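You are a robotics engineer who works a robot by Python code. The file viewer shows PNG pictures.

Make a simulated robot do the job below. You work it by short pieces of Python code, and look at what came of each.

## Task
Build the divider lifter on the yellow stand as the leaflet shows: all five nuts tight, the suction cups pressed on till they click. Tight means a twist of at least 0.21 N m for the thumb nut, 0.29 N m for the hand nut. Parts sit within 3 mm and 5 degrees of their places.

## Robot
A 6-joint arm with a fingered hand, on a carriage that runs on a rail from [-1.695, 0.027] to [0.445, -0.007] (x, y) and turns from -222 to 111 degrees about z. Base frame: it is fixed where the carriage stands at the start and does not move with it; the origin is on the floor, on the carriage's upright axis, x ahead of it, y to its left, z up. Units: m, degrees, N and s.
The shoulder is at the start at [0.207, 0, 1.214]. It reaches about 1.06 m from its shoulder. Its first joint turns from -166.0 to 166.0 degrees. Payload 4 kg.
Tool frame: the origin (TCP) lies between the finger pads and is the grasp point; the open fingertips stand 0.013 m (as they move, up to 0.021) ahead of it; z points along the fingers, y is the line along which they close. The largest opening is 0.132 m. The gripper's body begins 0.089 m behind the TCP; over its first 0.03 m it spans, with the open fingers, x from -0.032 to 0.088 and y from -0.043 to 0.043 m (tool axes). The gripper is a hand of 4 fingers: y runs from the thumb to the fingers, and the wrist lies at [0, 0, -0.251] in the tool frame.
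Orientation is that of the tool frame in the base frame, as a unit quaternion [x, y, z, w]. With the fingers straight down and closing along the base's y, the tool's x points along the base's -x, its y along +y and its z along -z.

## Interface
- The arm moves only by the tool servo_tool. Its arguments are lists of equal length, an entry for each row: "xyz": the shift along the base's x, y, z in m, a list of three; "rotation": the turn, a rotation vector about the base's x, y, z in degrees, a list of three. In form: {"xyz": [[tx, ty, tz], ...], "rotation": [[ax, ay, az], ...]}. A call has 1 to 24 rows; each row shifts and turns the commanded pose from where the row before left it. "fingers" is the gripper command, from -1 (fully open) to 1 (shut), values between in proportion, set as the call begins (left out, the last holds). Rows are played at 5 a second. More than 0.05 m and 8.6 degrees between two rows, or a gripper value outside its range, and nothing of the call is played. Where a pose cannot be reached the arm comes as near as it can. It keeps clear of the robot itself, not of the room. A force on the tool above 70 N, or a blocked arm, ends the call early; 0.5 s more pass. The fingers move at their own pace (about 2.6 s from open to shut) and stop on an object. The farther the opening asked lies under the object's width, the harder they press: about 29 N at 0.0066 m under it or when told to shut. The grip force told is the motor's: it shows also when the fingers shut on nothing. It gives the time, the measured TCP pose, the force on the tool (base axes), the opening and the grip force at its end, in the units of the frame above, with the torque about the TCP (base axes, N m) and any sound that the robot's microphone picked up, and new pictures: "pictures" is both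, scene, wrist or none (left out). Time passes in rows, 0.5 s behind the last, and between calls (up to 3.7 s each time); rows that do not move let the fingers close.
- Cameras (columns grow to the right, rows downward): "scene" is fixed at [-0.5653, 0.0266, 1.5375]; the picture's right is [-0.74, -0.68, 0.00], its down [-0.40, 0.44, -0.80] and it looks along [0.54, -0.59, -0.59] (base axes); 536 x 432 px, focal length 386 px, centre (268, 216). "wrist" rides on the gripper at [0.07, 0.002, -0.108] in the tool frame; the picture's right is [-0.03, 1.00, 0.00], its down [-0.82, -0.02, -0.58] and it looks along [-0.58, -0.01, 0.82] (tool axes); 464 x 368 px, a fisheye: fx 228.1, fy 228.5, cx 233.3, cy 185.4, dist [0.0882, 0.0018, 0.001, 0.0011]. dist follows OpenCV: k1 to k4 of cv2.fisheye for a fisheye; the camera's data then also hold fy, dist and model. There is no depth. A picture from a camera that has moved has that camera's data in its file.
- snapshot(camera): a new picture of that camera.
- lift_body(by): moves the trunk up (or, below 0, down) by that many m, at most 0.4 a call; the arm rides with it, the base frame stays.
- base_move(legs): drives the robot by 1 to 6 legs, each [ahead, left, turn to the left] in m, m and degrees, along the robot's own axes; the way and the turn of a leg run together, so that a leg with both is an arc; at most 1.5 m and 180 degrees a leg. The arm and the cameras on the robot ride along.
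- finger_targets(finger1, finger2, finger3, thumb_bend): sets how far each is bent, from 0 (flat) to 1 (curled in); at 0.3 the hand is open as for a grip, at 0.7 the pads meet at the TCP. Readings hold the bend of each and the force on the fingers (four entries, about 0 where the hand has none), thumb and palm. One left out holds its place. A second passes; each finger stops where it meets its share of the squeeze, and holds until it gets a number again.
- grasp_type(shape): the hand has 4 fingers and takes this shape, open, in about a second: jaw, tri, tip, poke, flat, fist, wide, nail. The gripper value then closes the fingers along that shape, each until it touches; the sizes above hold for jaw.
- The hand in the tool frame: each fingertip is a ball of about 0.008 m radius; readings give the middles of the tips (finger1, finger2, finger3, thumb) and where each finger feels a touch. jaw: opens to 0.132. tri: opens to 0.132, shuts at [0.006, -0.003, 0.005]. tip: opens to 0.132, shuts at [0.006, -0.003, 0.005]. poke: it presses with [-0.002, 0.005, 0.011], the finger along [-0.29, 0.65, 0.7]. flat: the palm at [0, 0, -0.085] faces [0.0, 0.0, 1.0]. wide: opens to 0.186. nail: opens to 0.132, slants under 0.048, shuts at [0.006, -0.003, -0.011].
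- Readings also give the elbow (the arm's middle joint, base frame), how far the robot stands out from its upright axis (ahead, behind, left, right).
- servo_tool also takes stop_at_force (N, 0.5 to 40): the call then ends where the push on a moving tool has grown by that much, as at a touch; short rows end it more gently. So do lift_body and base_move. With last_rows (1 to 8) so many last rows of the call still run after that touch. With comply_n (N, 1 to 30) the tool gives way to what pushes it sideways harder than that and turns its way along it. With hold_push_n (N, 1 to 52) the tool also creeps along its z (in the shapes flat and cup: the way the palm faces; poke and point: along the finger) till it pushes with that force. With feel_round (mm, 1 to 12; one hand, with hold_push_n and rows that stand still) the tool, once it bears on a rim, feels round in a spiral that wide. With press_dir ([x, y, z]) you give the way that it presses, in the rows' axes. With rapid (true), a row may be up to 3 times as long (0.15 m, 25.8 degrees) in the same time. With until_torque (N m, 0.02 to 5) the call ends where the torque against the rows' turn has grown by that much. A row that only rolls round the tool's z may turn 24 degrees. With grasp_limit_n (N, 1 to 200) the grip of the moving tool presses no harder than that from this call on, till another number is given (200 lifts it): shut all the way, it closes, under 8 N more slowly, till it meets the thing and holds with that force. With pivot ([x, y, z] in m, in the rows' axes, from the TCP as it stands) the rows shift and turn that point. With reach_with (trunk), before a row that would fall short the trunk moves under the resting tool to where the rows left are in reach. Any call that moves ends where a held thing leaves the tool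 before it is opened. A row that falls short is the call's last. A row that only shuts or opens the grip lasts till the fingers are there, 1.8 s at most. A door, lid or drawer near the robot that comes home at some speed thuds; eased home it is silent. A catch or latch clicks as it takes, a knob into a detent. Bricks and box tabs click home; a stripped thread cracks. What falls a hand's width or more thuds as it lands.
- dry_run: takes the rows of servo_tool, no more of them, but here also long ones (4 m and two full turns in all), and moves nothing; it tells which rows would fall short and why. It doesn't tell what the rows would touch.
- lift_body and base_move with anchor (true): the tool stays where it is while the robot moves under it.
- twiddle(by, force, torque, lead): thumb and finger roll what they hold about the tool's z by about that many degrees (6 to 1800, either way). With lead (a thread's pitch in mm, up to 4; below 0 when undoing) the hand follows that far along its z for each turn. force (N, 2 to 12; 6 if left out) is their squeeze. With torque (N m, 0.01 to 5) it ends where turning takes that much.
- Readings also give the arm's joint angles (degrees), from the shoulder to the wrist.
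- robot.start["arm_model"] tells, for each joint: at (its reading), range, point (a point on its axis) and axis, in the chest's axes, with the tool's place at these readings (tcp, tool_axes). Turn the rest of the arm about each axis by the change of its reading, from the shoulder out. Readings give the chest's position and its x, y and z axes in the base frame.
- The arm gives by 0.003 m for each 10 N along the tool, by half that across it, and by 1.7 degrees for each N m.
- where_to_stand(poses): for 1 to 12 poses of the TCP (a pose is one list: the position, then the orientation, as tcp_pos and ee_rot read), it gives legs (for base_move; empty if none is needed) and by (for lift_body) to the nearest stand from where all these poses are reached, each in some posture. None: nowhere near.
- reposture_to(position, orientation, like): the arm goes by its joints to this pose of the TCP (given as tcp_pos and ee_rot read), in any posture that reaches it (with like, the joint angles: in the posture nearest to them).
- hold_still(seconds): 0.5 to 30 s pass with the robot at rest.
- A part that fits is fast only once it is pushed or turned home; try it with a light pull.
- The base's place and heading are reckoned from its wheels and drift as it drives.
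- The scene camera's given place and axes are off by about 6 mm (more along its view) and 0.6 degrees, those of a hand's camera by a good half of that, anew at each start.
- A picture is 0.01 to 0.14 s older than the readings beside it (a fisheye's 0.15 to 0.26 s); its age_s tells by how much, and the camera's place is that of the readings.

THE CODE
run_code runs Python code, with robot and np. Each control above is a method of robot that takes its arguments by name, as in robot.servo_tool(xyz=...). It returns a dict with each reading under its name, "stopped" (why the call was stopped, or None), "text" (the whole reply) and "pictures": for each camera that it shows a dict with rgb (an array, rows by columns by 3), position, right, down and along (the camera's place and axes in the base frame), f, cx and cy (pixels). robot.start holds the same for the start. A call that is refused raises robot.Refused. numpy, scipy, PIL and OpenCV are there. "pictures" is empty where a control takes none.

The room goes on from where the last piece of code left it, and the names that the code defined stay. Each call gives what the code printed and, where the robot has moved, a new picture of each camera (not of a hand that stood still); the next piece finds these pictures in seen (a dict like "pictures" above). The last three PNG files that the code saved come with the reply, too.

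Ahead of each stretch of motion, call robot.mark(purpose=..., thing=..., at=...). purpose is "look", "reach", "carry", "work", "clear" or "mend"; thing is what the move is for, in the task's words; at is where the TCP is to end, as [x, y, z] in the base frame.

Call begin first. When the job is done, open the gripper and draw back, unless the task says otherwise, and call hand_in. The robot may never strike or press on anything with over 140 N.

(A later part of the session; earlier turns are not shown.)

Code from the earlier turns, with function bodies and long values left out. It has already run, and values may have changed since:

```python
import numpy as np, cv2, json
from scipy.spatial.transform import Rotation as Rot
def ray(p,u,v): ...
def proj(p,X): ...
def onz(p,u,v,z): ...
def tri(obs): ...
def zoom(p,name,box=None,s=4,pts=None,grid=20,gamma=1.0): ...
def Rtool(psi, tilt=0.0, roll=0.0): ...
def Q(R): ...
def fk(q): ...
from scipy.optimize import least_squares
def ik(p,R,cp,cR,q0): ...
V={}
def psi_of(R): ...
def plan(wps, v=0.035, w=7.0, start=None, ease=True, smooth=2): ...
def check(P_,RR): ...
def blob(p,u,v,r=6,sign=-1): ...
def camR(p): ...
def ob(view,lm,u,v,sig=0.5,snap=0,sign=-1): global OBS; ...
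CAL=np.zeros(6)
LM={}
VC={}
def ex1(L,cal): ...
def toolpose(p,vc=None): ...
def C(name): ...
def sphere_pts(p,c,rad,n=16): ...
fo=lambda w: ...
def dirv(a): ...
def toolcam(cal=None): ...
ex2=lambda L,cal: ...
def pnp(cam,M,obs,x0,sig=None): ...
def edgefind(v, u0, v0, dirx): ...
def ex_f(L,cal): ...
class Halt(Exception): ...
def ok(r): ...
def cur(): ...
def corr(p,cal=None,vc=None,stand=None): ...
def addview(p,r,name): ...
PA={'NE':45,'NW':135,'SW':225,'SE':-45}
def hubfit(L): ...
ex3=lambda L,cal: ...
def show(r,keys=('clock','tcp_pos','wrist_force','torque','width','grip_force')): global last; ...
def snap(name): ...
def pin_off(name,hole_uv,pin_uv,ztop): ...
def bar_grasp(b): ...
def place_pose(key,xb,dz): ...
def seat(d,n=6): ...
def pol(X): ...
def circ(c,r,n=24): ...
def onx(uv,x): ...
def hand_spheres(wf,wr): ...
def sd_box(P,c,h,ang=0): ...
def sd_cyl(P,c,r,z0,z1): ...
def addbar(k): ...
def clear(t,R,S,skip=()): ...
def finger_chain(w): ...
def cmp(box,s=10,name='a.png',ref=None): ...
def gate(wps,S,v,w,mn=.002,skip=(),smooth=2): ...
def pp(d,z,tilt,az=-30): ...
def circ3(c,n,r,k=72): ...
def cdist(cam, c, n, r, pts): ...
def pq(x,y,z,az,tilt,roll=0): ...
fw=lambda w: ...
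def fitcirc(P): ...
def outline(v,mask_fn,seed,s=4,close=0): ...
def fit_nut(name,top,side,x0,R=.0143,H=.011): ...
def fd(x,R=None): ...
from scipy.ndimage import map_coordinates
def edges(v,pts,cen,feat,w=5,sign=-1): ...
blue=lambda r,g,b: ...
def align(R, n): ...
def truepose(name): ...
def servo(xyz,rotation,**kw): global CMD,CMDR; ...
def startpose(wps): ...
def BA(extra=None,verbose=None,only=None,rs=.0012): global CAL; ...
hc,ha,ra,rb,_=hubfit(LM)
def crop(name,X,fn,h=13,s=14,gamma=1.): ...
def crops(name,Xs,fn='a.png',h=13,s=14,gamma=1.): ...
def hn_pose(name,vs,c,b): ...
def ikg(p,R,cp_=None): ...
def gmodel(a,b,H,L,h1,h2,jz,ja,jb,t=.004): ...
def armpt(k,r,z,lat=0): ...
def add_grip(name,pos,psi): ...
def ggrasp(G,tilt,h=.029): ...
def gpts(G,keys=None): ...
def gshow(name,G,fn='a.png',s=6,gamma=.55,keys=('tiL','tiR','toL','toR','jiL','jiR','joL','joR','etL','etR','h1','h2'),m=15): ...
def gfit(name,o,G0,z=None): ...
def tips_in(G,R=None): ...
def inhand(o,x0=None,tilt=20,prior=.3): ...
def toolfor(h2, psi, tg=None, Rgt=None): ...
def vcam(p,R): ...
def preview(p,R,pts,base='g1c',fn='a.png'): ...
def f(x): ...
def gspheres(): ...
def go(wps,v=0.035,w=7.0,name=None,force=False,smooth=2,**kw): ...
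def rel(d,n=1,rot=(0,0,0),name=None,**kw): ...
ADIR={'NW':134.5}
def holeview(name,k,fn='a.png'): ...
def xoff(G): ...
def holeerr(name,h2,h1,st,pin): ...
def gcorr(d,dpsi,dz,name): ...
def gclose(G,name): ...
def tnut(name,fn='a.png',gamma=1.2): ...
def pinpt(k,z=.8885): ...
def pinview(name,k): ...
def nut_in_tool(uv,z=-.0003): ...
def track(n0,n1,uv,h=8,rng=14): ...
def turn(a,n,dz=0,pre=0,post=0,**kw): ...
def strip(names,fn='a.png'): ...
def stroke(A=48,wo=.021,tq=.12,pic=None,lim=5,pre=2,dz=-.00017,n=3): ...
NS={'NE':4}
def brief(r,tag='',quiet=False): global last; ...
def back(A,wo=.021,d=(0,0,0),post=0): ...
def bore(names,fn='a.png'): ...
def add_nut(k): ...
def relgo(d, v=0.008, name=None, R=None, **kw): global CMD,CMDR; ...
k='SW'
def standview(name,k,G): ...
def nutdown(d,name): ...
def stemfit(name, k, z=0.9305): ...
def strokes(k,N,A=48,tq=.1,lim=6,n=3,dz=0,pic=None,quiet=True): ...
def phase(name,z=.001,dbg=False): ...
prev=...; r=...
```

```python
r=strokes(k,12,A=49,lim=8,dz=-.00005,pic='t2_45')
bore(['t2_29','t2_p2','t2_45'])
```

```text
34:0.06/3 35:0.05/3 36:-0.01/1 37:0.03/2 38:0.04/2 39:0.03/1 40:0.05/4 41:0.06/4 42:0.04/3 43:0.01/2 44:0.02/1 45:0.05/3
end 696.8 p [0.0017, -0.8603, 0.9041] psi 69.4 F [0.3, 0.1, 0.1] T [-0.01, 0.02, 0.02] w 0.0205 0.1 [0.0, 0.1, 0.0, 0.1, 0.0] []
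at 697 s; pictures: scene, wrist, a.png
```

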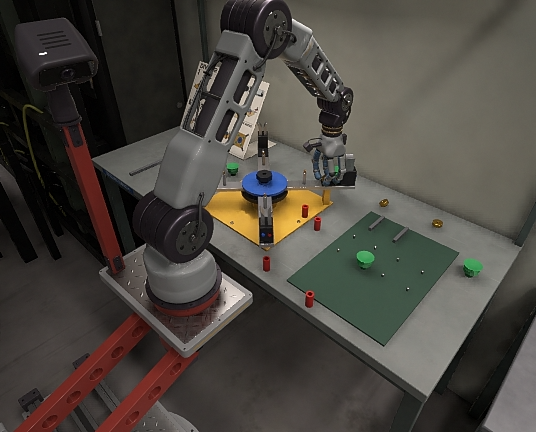

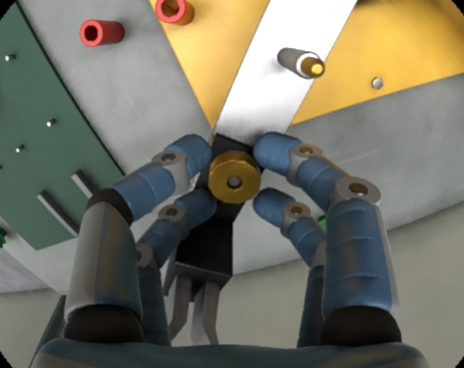

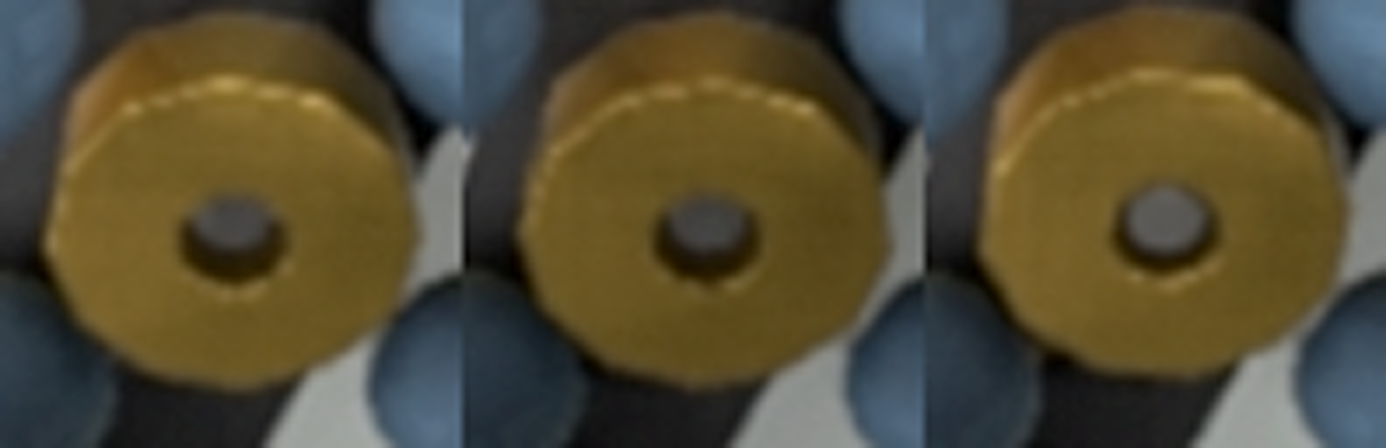

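```python
r=strokes(k,8,A=49,lim=8,n=4,dz=-.0001,pic='t2_50')
bore(['t2_45','t2_50']); print(r['fingertips'])
```

```text
turn47 701.9 p [0.0038, -0.8581, 0.905] psi 34.7 F [0.7, -0.4, -0.4] T [-0.03, 0.03, -0.01] w 0.0001 8.0 [0.0, 8.4, 9.6, 0.0, 11.6] ['stopped in row 5: the torque grew by the amount asked; the commanded pose is now the measured one']
46:0.07/2 47:-0.01/1
end 701.9 p [0.0038, -0.8581, 0.905] psi 34.7 F [0.7, -0.4, -0.4] T [-0.03, 0.03, -0.01] w 0.0001 8.0 [0.0, 8.4, 9.6, 0.0, 11.6] ['stopped in row 5: the torque grew by the amount asked; the commanded pose is now the measured one']
[[0.0183, 0.0088, 0.0037], [-0.0173, 0.0066, 0.0054], [-0.0176, -0.0058, 0.004], [0.02, -0.0028, 0.0039]]
at 702 s; pictures: scene, wrist, a.png
```

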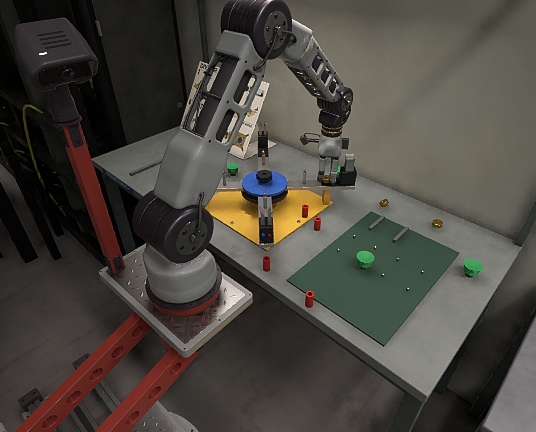

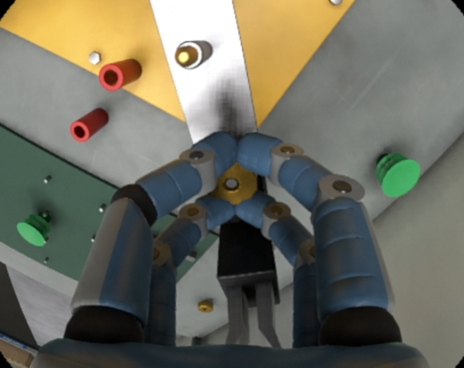

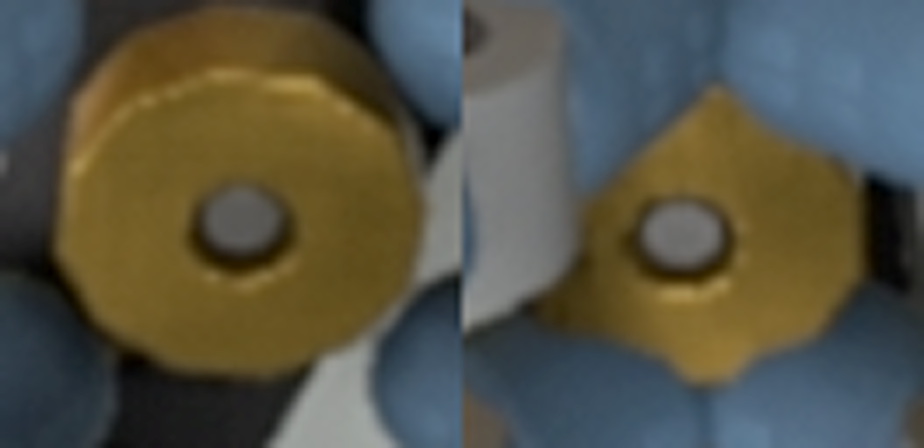

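```python
def tighten(k,psi0,lim=22,dz=-.001,span=46):
    p,R=cur(); A=(psi0-psi_of(R)+180)%360-180
    r=back(A,d=(0,0,dz))
    r=brief(turn(0,1,fingers=1,grasp_limit_n=lim),'grip')
    r=brief(turn(-span,int(span/2),until_torque=.25),'tight')
    return r
r=tighten(k,68.5)
print(r['fingertips']); snap('t2_t'); bore(['t2_45','t2_t'])
```

```text
grip 704.2 p [0.0023, -0.8604, 0.9038] psi 68.4 F [-0.5, 0.7, -0.8] T [-0.01, 0.06, -0.1] w 0.0088 13.2 [5.0, 1.5, 4.2, 0.1, 3.0] []
tight 712.1 p [0.0025, -0.8605, 0.9037] psi 26.1 F [-0.4, 0.7, 0.2] T [-0.02, -0.01, 0.16] w 0.0004 22.3 [0.0, 0.0, 0.0, 0.1, 0.0] ['stopped in row 23: the torque grew by the amount asked; the commanded pose is now the measured one']
[[0.0173, 0.0032, 0.0039], [-0.0182, 0.0037, 0.0047], [-0.0181, -0.0035, 0.0017], [0.02, -0.0029, 0.0021]]
at 712 s; pictures: scene, wrist, a.png
```

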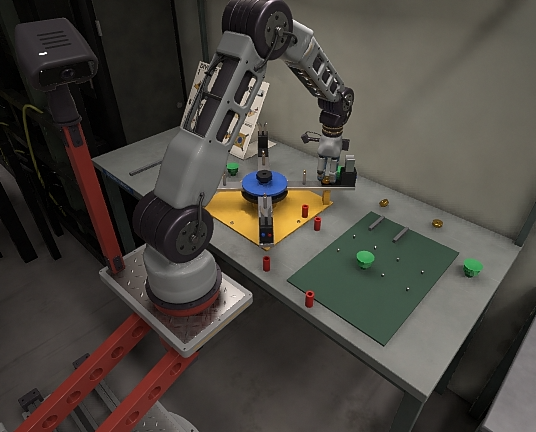

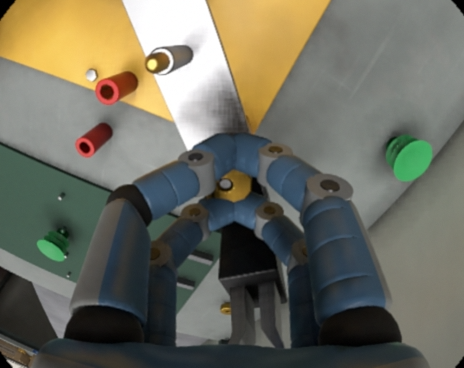

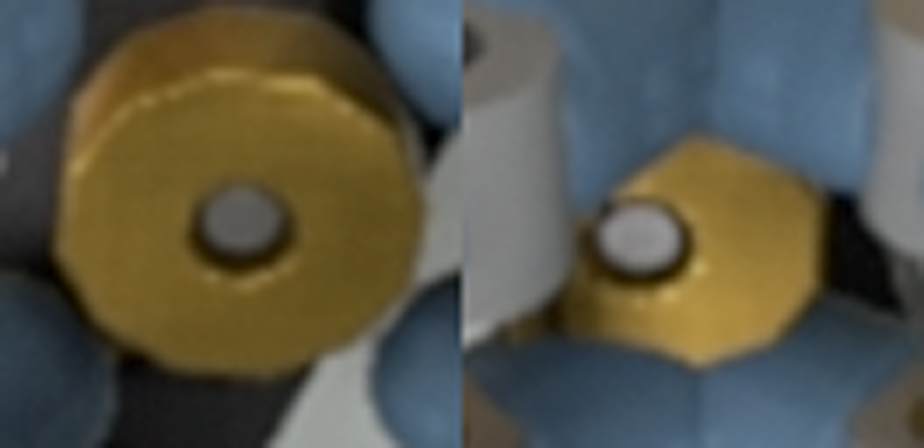

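```python
def nutoff(name,uv,ztop=.9015):
    tp,Rt=truepose(name); X=onz(C(name),*uv,tp[2]+( ztop-tp[2])); return X[:2]-tp[:2],tp
uv,X2=stemfit('t2_t','SW'); tp,Rt=truepose('t2_t'); print('stem',X2,'tcp',tp,'stud by stem',X2[:2]+.0703*dirv(ADIR[k])[:2],nutoff('t2_t',(225,183.7)))
d=X2[:2]+.0703*dirv(ADIR[k])[:2]-tp[:2]; print(d)
p,R=cur(); A=68.5-psi_of(R)
r=brief(turn(0,1,fingers=fo(.026)),'open'); snap('t2_u')
uv,X2=stemfit('t2_u','SW'); tp,Rt=truepose('t2_u'); d=X2[:2]+.0703*dirv(ADIR[k])[:2]-tp[:2]; print(X2,tp,d)
r=brief(servo([[d[0]/3,d[1]/3,0]]*3+[[0,0,0]]*2,[[0,0,A/3]]*3+[[0,0,0]]*2),'back'); snap('t2_v')
uv,X2=stemfit('t2_v','SW'); tp,Rt=truepose('t2_v'); d=X2[:2]+.0703*dirv(ADIR[k])[:2]-tp[:2]; print(X2,tp,d)
bore(['t2_t','t2_u','t2_v'])
```

```text
stem [ 0.0528 -0.8091  0.9305] tcp [ 0.0026 -0.8607  0.9032] stud by stem [ 0.0026 -0.8583] (array([-0.0017,  0.0041]), array([ 0.0026, -0.8607,  0.9032]))
[-0.      0.0024]
open 713.4 p [0.0021, -0.8604, 0.9037] psi 25.9 F [0.0, 0.0, 0.7] T [0.01, 0.0, 0.05] w 0.0347 0.1 [0.0, 0.1, 0.1, 0.0, 0.0] []
[ 0.0509 -0.8059  0.9305] [ 0.0022 -0.8607  0.9032] [-0.0015  0.0056]
back 714.6 p [0.0003, -0.8544, 0.903] psi 68.2 F [-0.3, 0.4, -1.0] T [0.03, 0.02, -0.05] w 0.026 0.0 [0.0, 0.0, 0.0, 0.1, 0.1] []
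[ 0.0552 -0.809   0.9305] [ 0.0004 -0.8543  0.9026] [ 0.0046 -0.0039]
at 715 s; pictures: scene, wrist, a.png
```

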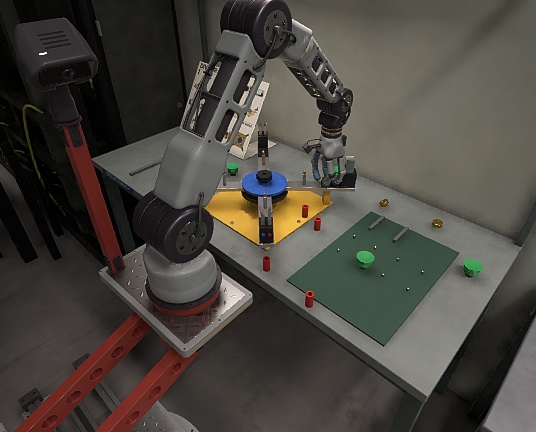

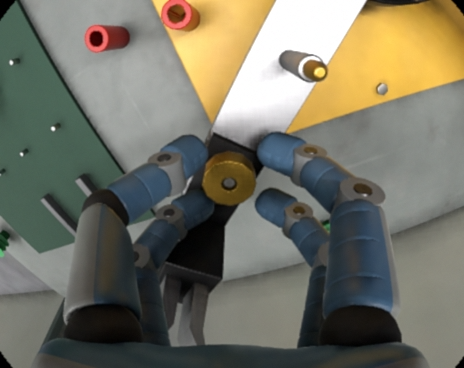

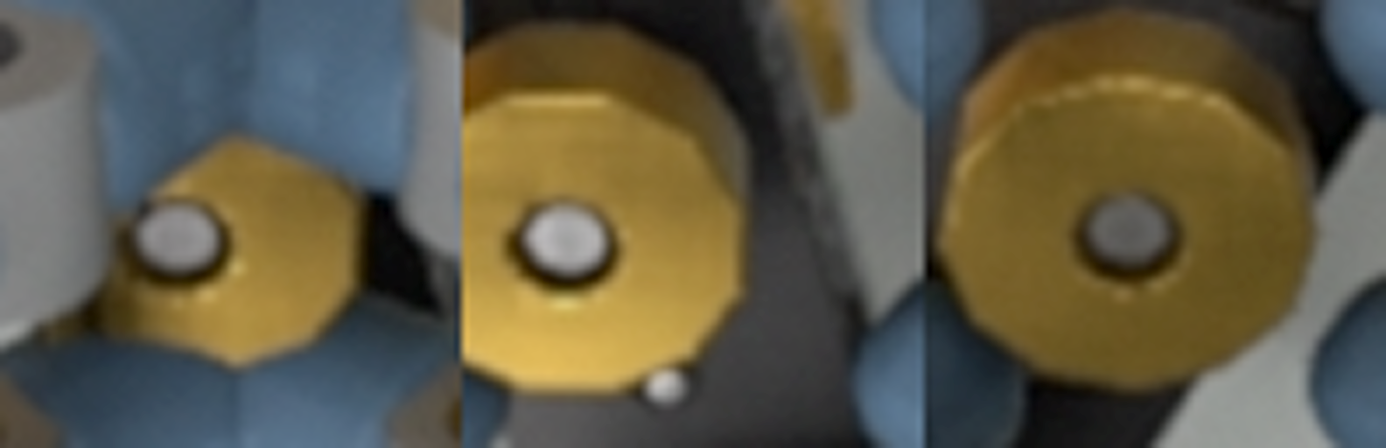

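```python
r=show(robot.hold_still(seconds=.5)); snap('t2_w')
for n,uv in (('t2_45',(234.3,181.5)),('t2_t',(225,183.7)),('t2_u',(214.5,184.2)),('t2_v',(229,183))):
    print(n,'stud top',np.round(onz(C(n),*uv,.9005),4),'stem',np.round(stemfit(n,'SW')[1],4),'tcp',np.round(truepose(n)[0],4),'scrS',np.round(proj(C(n),LM['scrS']),1),np.round(blob(V[n],*proj(C(n),LM['scrS']),9,1),1) if proj(C(n),LM['scrS'])[1]>12 else None)
zoom(np.hstack([V[n]['rgb'][:,60:420] for n in('t2_45','t2_w')]),'a.png',None,2,grid=20,gamma=.8)
zoom(np.hstack([V[n]['rgb'][:,60:420] for n in('t2_t','t2_u')]),'b.png',None,2,grid=20,gamma=.8)
cmp((195,130,375,260),s=4,name='c.png',ref=V['S2']['rgb'])
```

```text
715.1 [0.0003, -0.8545, 0.903] [0.2, -0.5, 0.0] [-0.05, 0.02, -0.01] 0.026 0.0 psi 68.14 z [-0.005  0.004] q [1.2, 31.7, 0.0, 101.7, -0.3, 46.8, -68.3] m-cmd [-1.3 -1.5 -0.7]
   | mean force: [-0.09, 0.39, 0.11]
t2_45 stud top [ 0.0027 -0.861   0.9005] stem [ 0.0525 -0.8098  0.9305] tcp [ 0.002  -0.8606  0.9049] scrS [377.7  82.9] [375.2  80.8]
t2_t stud top [ 0.0003 -0.8569  0.9005] stem [ 0.0528 -0.8091  0.9305] tcp [ 0.0026 -0.8607  0.9032] scrS [318.3 -19.9] None
t2_u stud top [-0.003  -0.8515  0.9005] stem [ 0.0509 -0.8059  0.9305] tcp [ 0.0022 -0.8607  0.9032] scrS [317.7 -20.8] None
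t2_v stud top [-0.0014 -0.8531  0.9005] stem [ 0.0552 -0.809   0.9305] tcp [ 0.0004 -0.8543  0.9026] scrS [381.5  87.4] [380.3  86.6]
at 715 s; pictures: scene, wrist, a.png, b.png, c.png
```

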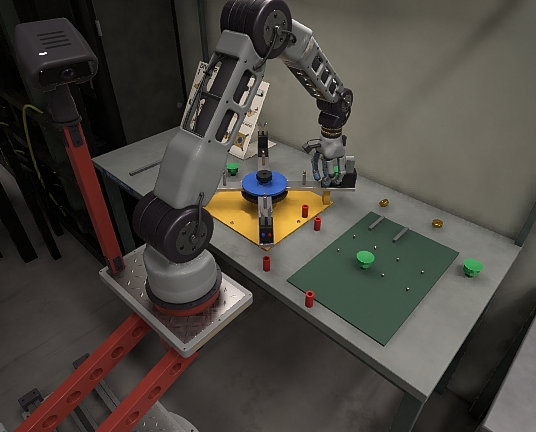

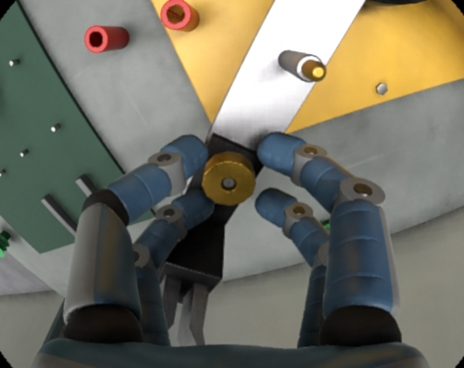

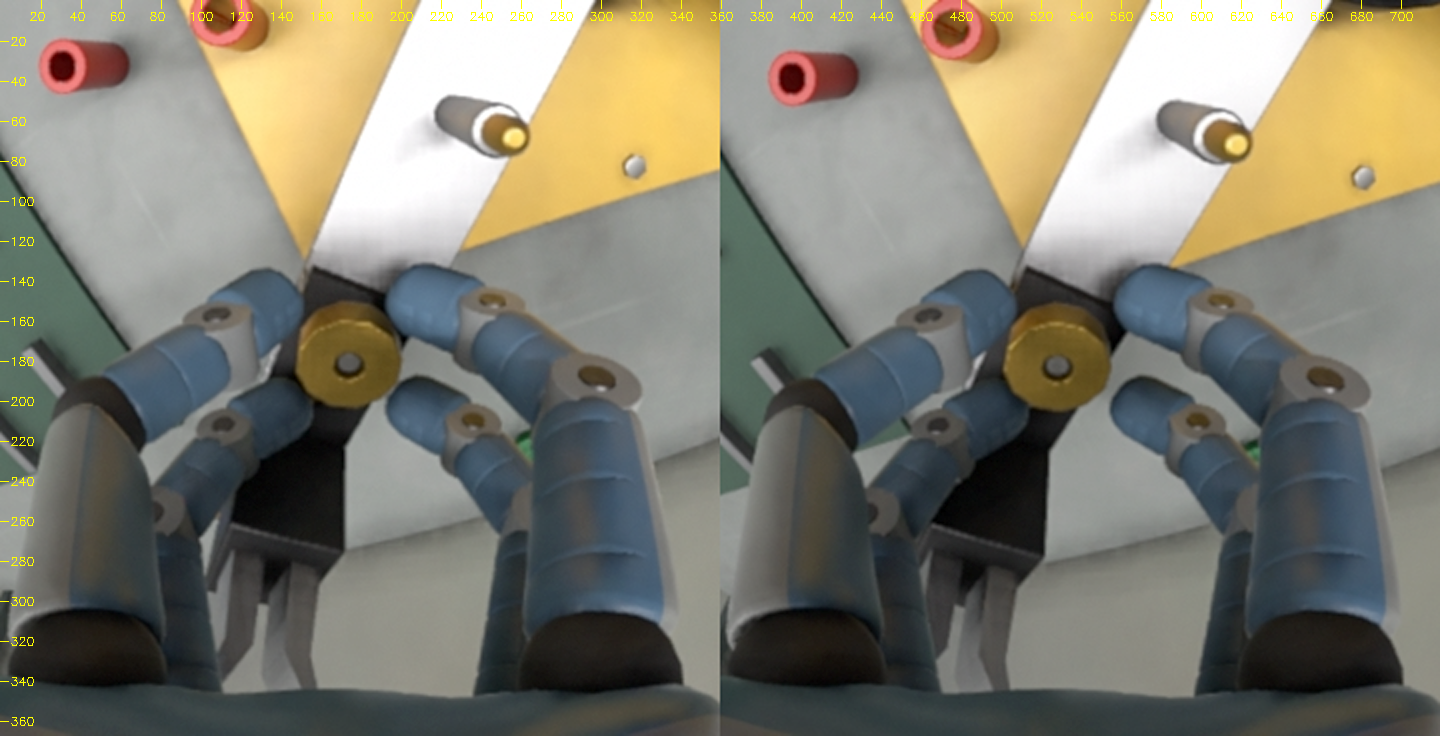

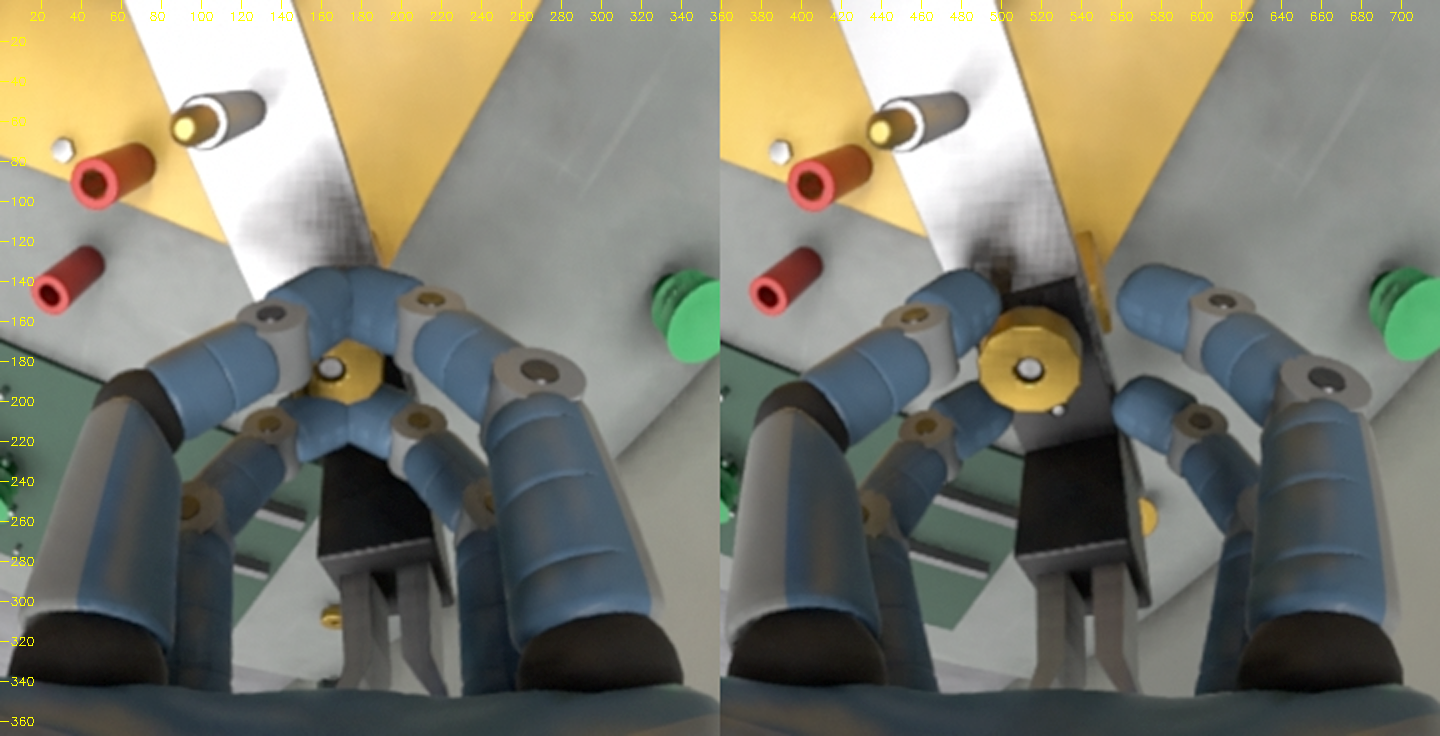

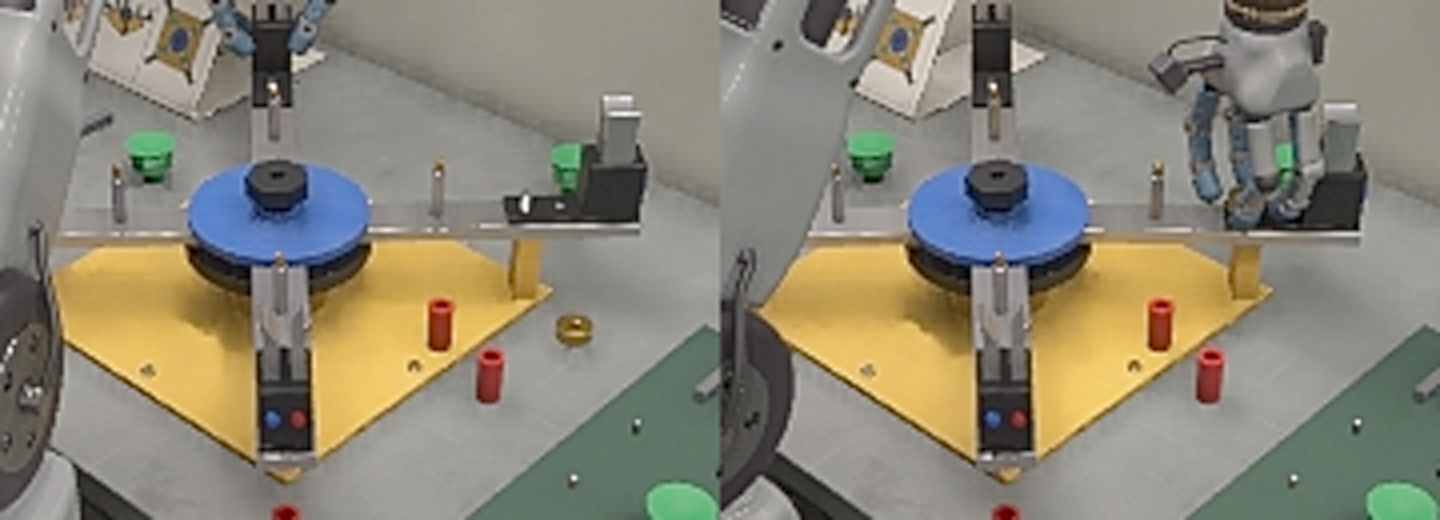

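```python
X=onz(C('t2_w'),229,183,.9005); tp,Rt=truepose('t2_w'); print(X,tp)
psi=58; tgt=np.r_[X[:2]+.018*dirv(psi)[:2],.9028]
robot.mark(purpose='mend',thing='arm and thumb nut',at=tgt.tolist())
CMD=None; CMDR=None
r=ok(rel([0,0,0],1,fingers=fo(.043),grasp_limit_n=200))
p,R=cur()
r=ok(go([(p+(tgt-tp),Rtool(psi))],v=.007,w=4,name='t2_x'))
q=proj(toolcam(),[-.018,0,.002]); print(q)
zoom(V['t2_x'],'a.png',(150,130,320,270),6,pts=q,grid=5,gamma=.8)
```

```text
[-0.0014 -0.8531  0.9005] [ 0.0004 -0.8543  0.9026]
715.9 [0.0003, -0.8545, 0.903] [0.3, -0.6, 0.4] [0.01, 0.02, 0.0] 0.043 0.0 psi 68.14 z [-0.005  0.004] q [1.2, 31.7, 0.0, 101.7, -0.3, 46.8, -68.3] m-cmd [0. 0. 0.]
   | mean force: [-0.09, -0.01, 0.21]
717.4 [0.0066, -0.8371, 0.9026] [-0.9, 0.1, 0.2] [-0.01, 0.02, 0.0] 0.0431 0.0 psi 58.41 z [ 0.002 -0.003] q [0.7, 29.7, 0.0, 105.3, 0.2, 44.9, -58.3] m-cmd [-1.4  0.9 -0.6]
   | mean force: [-0.05, -0.22, -0.45]
   err mm [-1.4  0.9 -0.6]
[233.5453 207.9067]
at 717 s; pictures: scene, wrist, a.png
```

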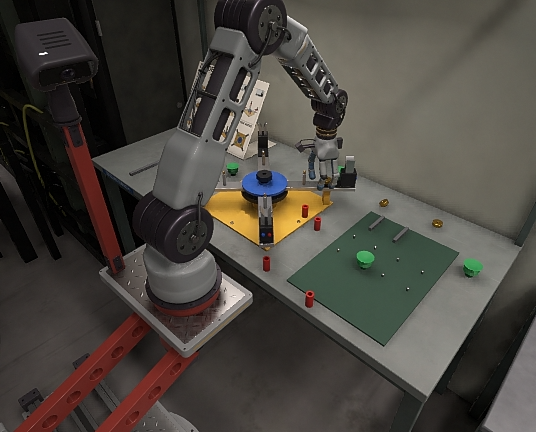

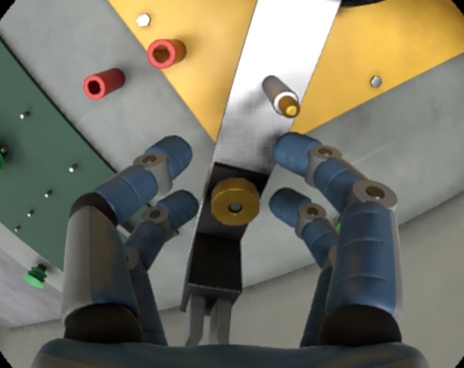

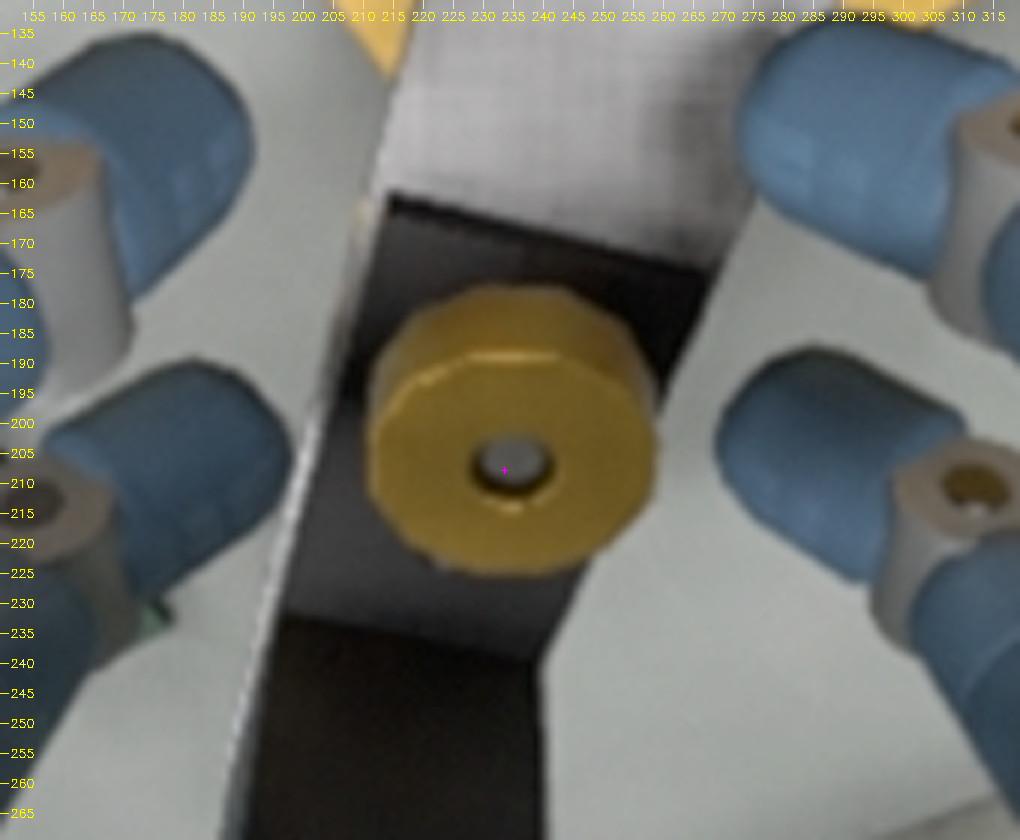

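```python
r=brief(turn(0,1,fingers=1,grasp_limit_n=200),'pinch'); r=brief(turn(0,2),'hold'); snap('t2_y'); print(r['fingertips'])
def fixview(name,lms):
    # shift/turn the view in the table plane so that the stand's screws fall on their mapped places
    VC.pop(name,None); c=C(name); obs={l:(blob(V[name],*proj(c,LM[l]),9,1) if uv is None else np.array(uv,float)) for l,uv in lms.items()}
    def f(x):
        c=corr(V[name],CAL,x); return np.r_[np.concatenate([(proj(c,LM[l])-uv)/.5 for l,uv in obs.items()]),x[:3]/.0012,x[3:]/.004]
    s=least_squares(f,np.zeros(6),x_scale=.001); VC[name]=s.x; print('fix mm',np.round(s.x[:3]*1e3,1),'deg',np.round(np.degrees(s.x[3:]),2),{l:uv.round(1).tolist() for l,uv in obs.items()})
def armerr(k,X):
    v=np.array(X[:2])-hc[:2]; a=(np.degrees(np.arctan2(v[1],v[0]))-PA[k]-ha+180)%360-180
    print(k,'r %.4f'%np.linalg.norm(v),'angle off %.2f deg'%a,'= %.1f mm'%(np.radians(a)*np.linalg.norm(v)*1e3)); return a
crops('t2_y',[LM['scrW'],LM['scrS']],fn='b.png',h=14,s=14)
zoom(V['t2_y'],'a.png',(150,70,320,270),5,grid=5,gamma=.8)
```

```text
pinch 722.6 p [0.0074, -0.8376, 0.9027] psi 58.4 F [0.8, -0.4, -1.8] T [0.02, 0.0, 0.04] w 0.0068 29.1 [0.0, 25.5, 24.5, 0.0, 0.1] []
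hold 723.1 p [0.0074, -0.8376, 0.9027] psi 58.6 F [1.5, -0.3, -0.9] T [0.03, 0.0, 0.05] w 0.0068 28.9 [0.1, 25.5, 24.6, 0.0, 0.1] []
[[0.0172, 0.006, 0.0038], [-0.0176, 0.0189, 0.005], [-0.018, -0.0177, 0.005], [0.0184, -0.0027, 0.005]]
[[142.1, 19.2], [375.3, 81.1]]
at 723 s; pictures: scene, wrist, b.png, a.png
```

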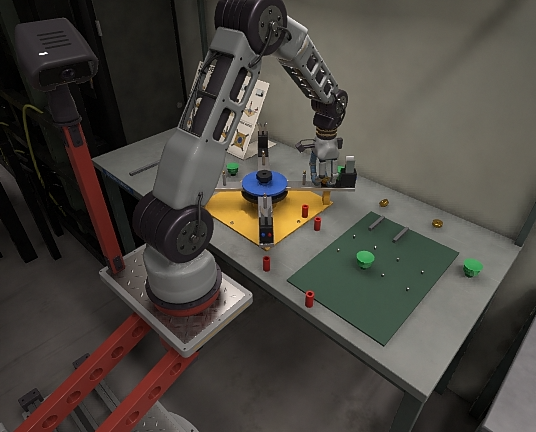

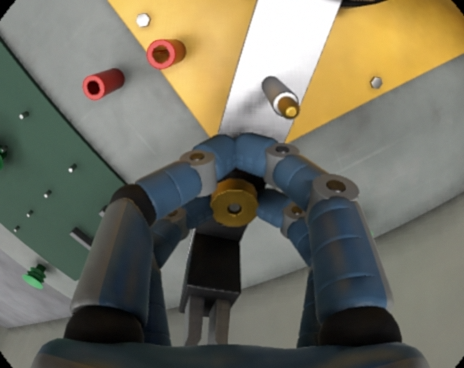

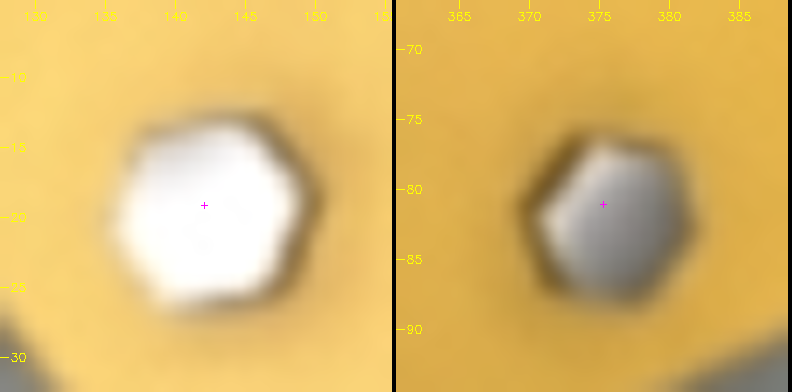

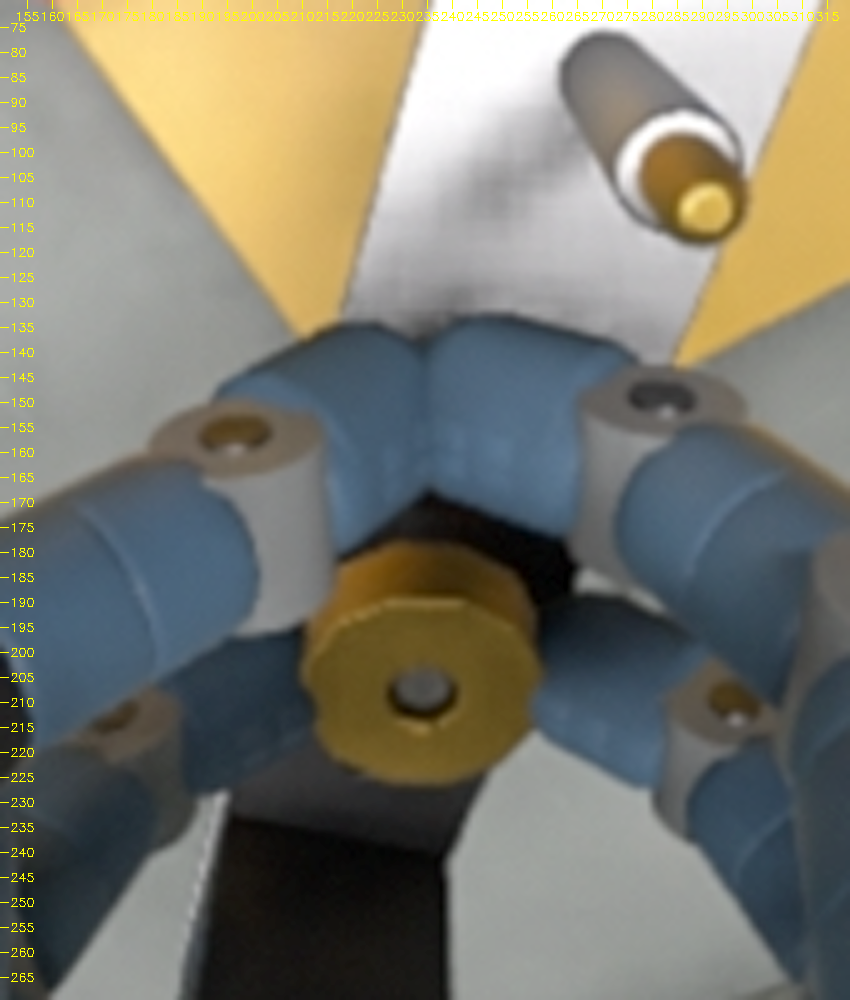

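```python
fixview('t2_y',dict(scrW=(142.3,19.8),scrS=(376.3,82.3)))
c=C('t2_y'); Xn=onz(c,233.8,208.6,.9018); Xs=onz(c,290.7,111.3,.9305); a1=armerr(k,Xn); a2=armerr(k,Xs); print(Xn,Xs,np.degrees(np.arctan2(*(Xn-Xs)[1::-1])))
goal=armpt(k,np.linalg.norm(Xn[:2]-hc[:2]),0)[:2]; d=goal-Xn[:2]; print(d)
CMD=None
for i in range(3):
    r=servo([[d[0]/6,d[1]/6,0]]*2+[[0,0,0]]*2,[[0,0,0]]*4); brief(r,'push'); print('    ',[l for l in r['text'].split('\n') if 'mean' in l])
    if np.linalg.norm(r['wrist_force'])>10: break
snap('t2_z'); zoom(np.hstack([V[n]['rgb'][:,100:400] for n in('t2_y','t2_z')]),'a.png',None,2,grid=20,gamma=.8)
```

```text
fix mm [ 0.1  0.5 -0.9] deg [0.09 0.02 0.03] {'scrW': [142.3, 19.8], 'scrS': [376.3, 82.3]}
SW r 0.1947 angle off -2.38 deg = -8.1 mm
SW r 0.1242 angle off -2.08 deg = -4.5 mm
[-0.0008 -0.8518  0.9018] [ 0.0521 -0.8052  0.9305] -138.68979853696803
[ 0.0055 -0.0059]
push 726.0 p [0.0084, -0.8404, 0.9032] psi 58.5 F [-3.3, 1.1, -2.3] T [0.05, 0.01, 0.03] w 0.0067 29.3 [0.0, 25.4, 28.4, 0.0, 0.0] []
     ['mean force: [-2.93, 0.64, -2.86]']
push 726.9 p [0.0109, -0.8413, 0.9027] psi 58.6 F [-4.9, 0.9, -0.9] T [0.01, -0.01, 0.04] w 0.0067 29.4 [0.0, 25.8, 29.3, 0.0, 0.0] []
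     ['mean force: [-4.16, 0.47, -0.38]']
push 727.8 p [0.0115, -0.8425, 0.9035] psi 58.6 F [-5.1, 0.7, -2.1] T [0.05, -0.01, 0.08] w 0.0067 29.2 [0.0, 25.6, 29.6, 0.1, 0.1] []
     ['mean force: [-3.72, -0.03, -1.95]']
at 728 s; pictures: scene, wrist, a.png
```

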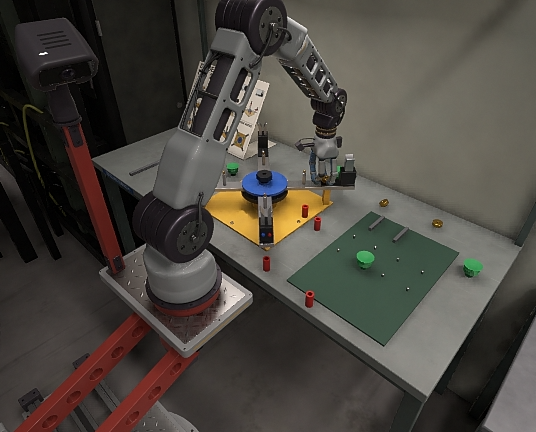

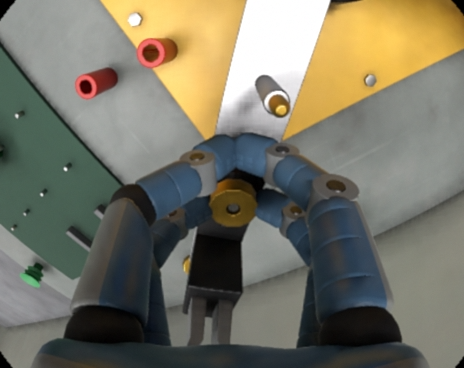

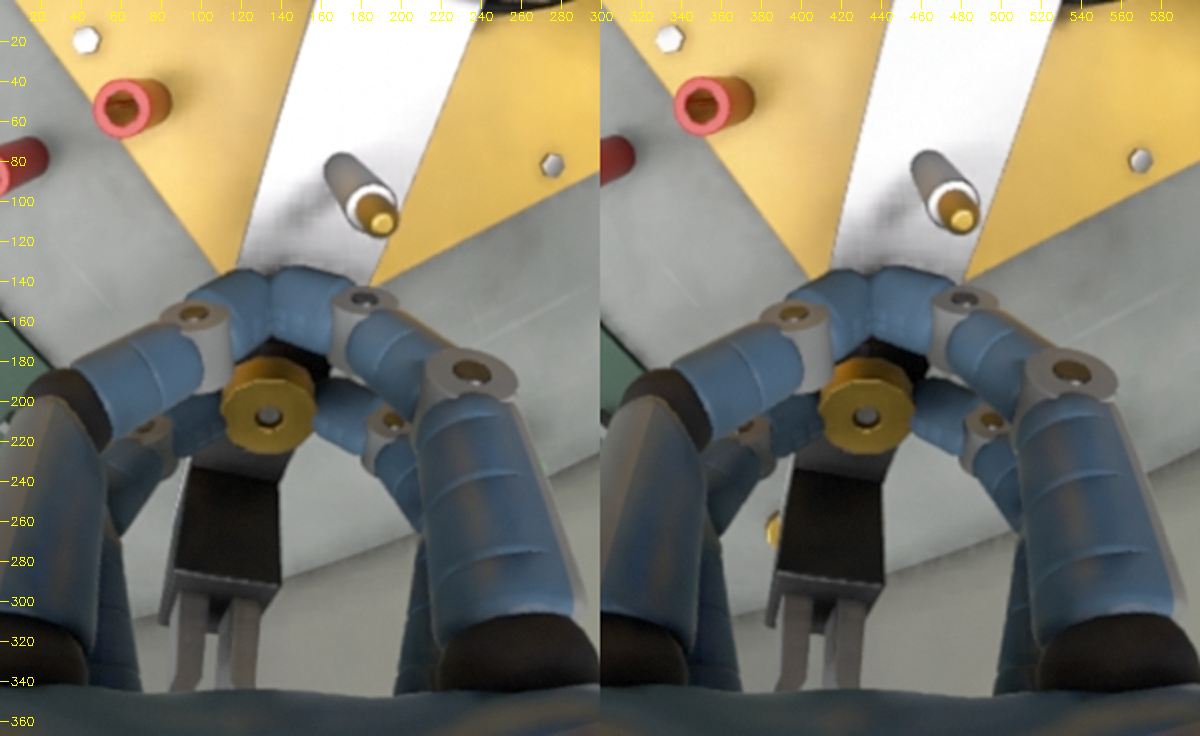

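```python
def stemtop(name,uv0,h=9):
    im=V[name]['rgb'].astype(float); s=6
    x0,y0=int(uv0[0])-h,int(uv0[1])-h; a=cv2.resize(im[y0:y0+2*h,x0:x0+2*h],None,fx=s,fy=s,interpolation=cv2.INTER_CUBIC)
    g=a[...,1]; yel=(a[...,0]-a[...,2])>30; lev=.5*(g[h*s-6:h*s+6,h*s-6:h*s+6].mean()+110)
    n,l,st,ce=cv2.connectedComponentsWithStats(((g>lev)&yel).astype(np.uint8)); j=l[h*s,h*s]
    return np.array([x0,y0])+(ce[j]+.5)/s-.5
sw=track('t2_y','t2_z',(142.3,19.8),h=9)[0]; ss=track('t2_y','t2_z',(376.3,82.3),h=9)[0]
fixview('t2_z',dict(scrW=sw,scrS=ss)); c=C('t2_z')
un=track('t2_y','t2_z',(233.8,208.6),h=9)[0]; us=stemtop('t2_z',(280,108)); print(un,us)
Xn=onz(c,*un,.9018); Xs=onz(c,*us,.9305); armerr(k,Xn); armerr(k,Xs); print(Xn,Xs,np.degrees(np.arctan2(*(Xn-Xs)[1::-1])))
# is the hand nut down on the plate? look at it from the side in stored pictures
zoom(V['t1b'],'a.png',(130,255,250,345),8,grid=10,gamma=.6)
zoom(V['g1h'],'b.png',(0,160,110,260),8,grid=10,gamma=.6)
```

```text
fix mm [ 0.   0.7 -1. ] deg [0.12 0.03 0.02] {'scrW': [134.0, 19.3], 'scrS': [370.3, 79.8]}
[232.55 208.85] [280.8392 108.9871]
SW r 0.1948 angle off -0.48 deg = -1.6 mm
SW r 0.1241 angle off -0.40 deg = -0.9 mm
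[ 0.0035 -0.8565  0.9018] [ 0.0547 -0.8078  0.9305] -136.4306944333118
at 728 s; pictures: a.png, b.png
```

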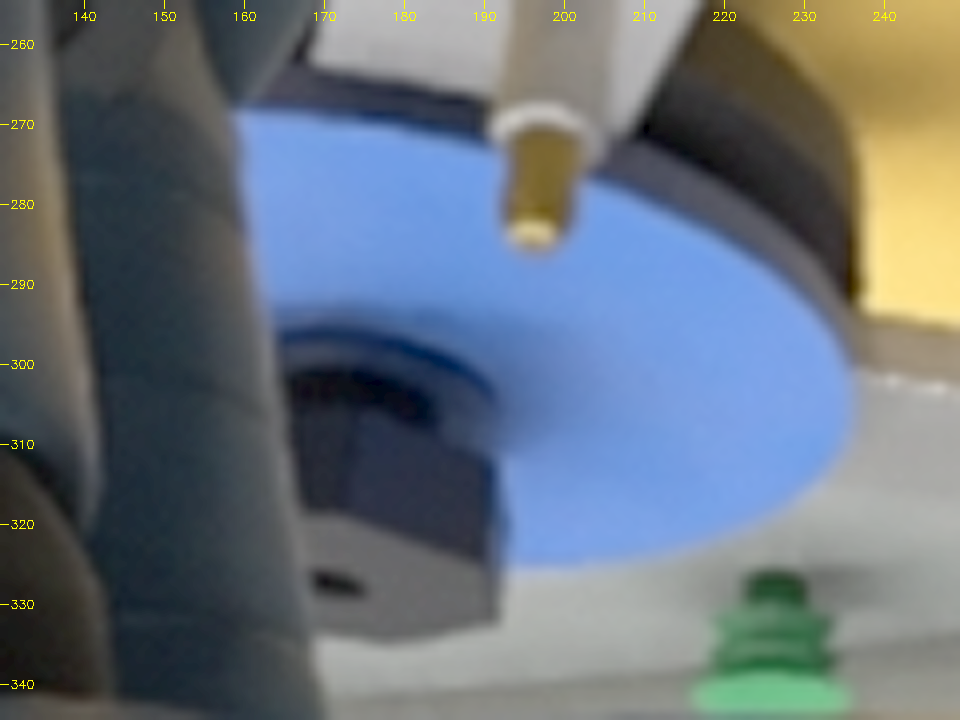

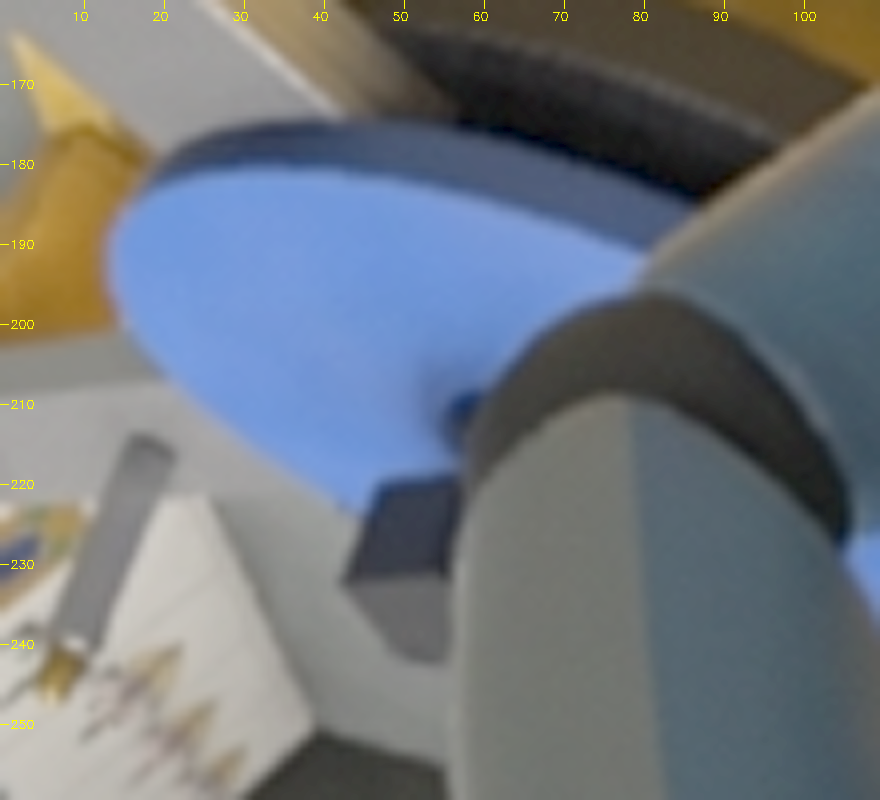

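```python
def pturn(a,xoff,extra=(0,0),n=2,tq=.22):
    global CMDR
    R=(CMDR if CMDR is not None else Rot.from_quat(last['ee_rot'])).as_matrix(); arm=-xoff*R[:,0]*[1,1,0]   # nut -> TCP
    d=Rot.from_euler('z',a,degrees=True).apply(arm)-arm+np.r_[extra,0]
    r=servo([(d/n).tolist()]*n,[[0,0,a/n]]*n,until_torque=tq)
    p,R=Rot.from_quat(r['ee_rot']),Rot.from_quat(r['ee_rot']).as_matrix(); arm=-xoff*R[:,0]
    T=r['torque'][2]+np.cross(arm,r['wrist_force'])[2]
    brief(r,'Tnut %.2f'%T); return r,T
robot.mark(purpose='work',thing='thumb nut',at=np.array(last['tcp_pos']).tolist())
for i in range(10):
    r,T=pturn(-3,-.018,extra=(.0005,-.0005) if i<2 else (0,0))
    if T>.28 or r['stopped'] or np.linalg.norm(r['wrist_force'])>12: break
snap('t2_a'); print(r['fingertips']); zoom(np.hstack([V[n]['rgb'][:,100:400] for n in('t2_z','t2_a')]),'a.png',None,2,grid=20,gamma=.8)
```

```text
Tnut 0.31 728.5 p [0.0148, -0.8434, 0.9031] psi 55.7 F [-5.4, -0.7, -2.0] T [-0.01, 0.02, 0.24] w 0.0067 29.1 [0.0, 25.4, 30.7, 0.0, 0.1] []
[[0.0172, 0.006, 0.0038], [-0.0177, 0.0178, 0.0047], [-0.0183, -0.0197, 0.0042], [0.0184, -0.0027, 0.005]]
at 729 s; pictures: scene, wrist, a.png
```

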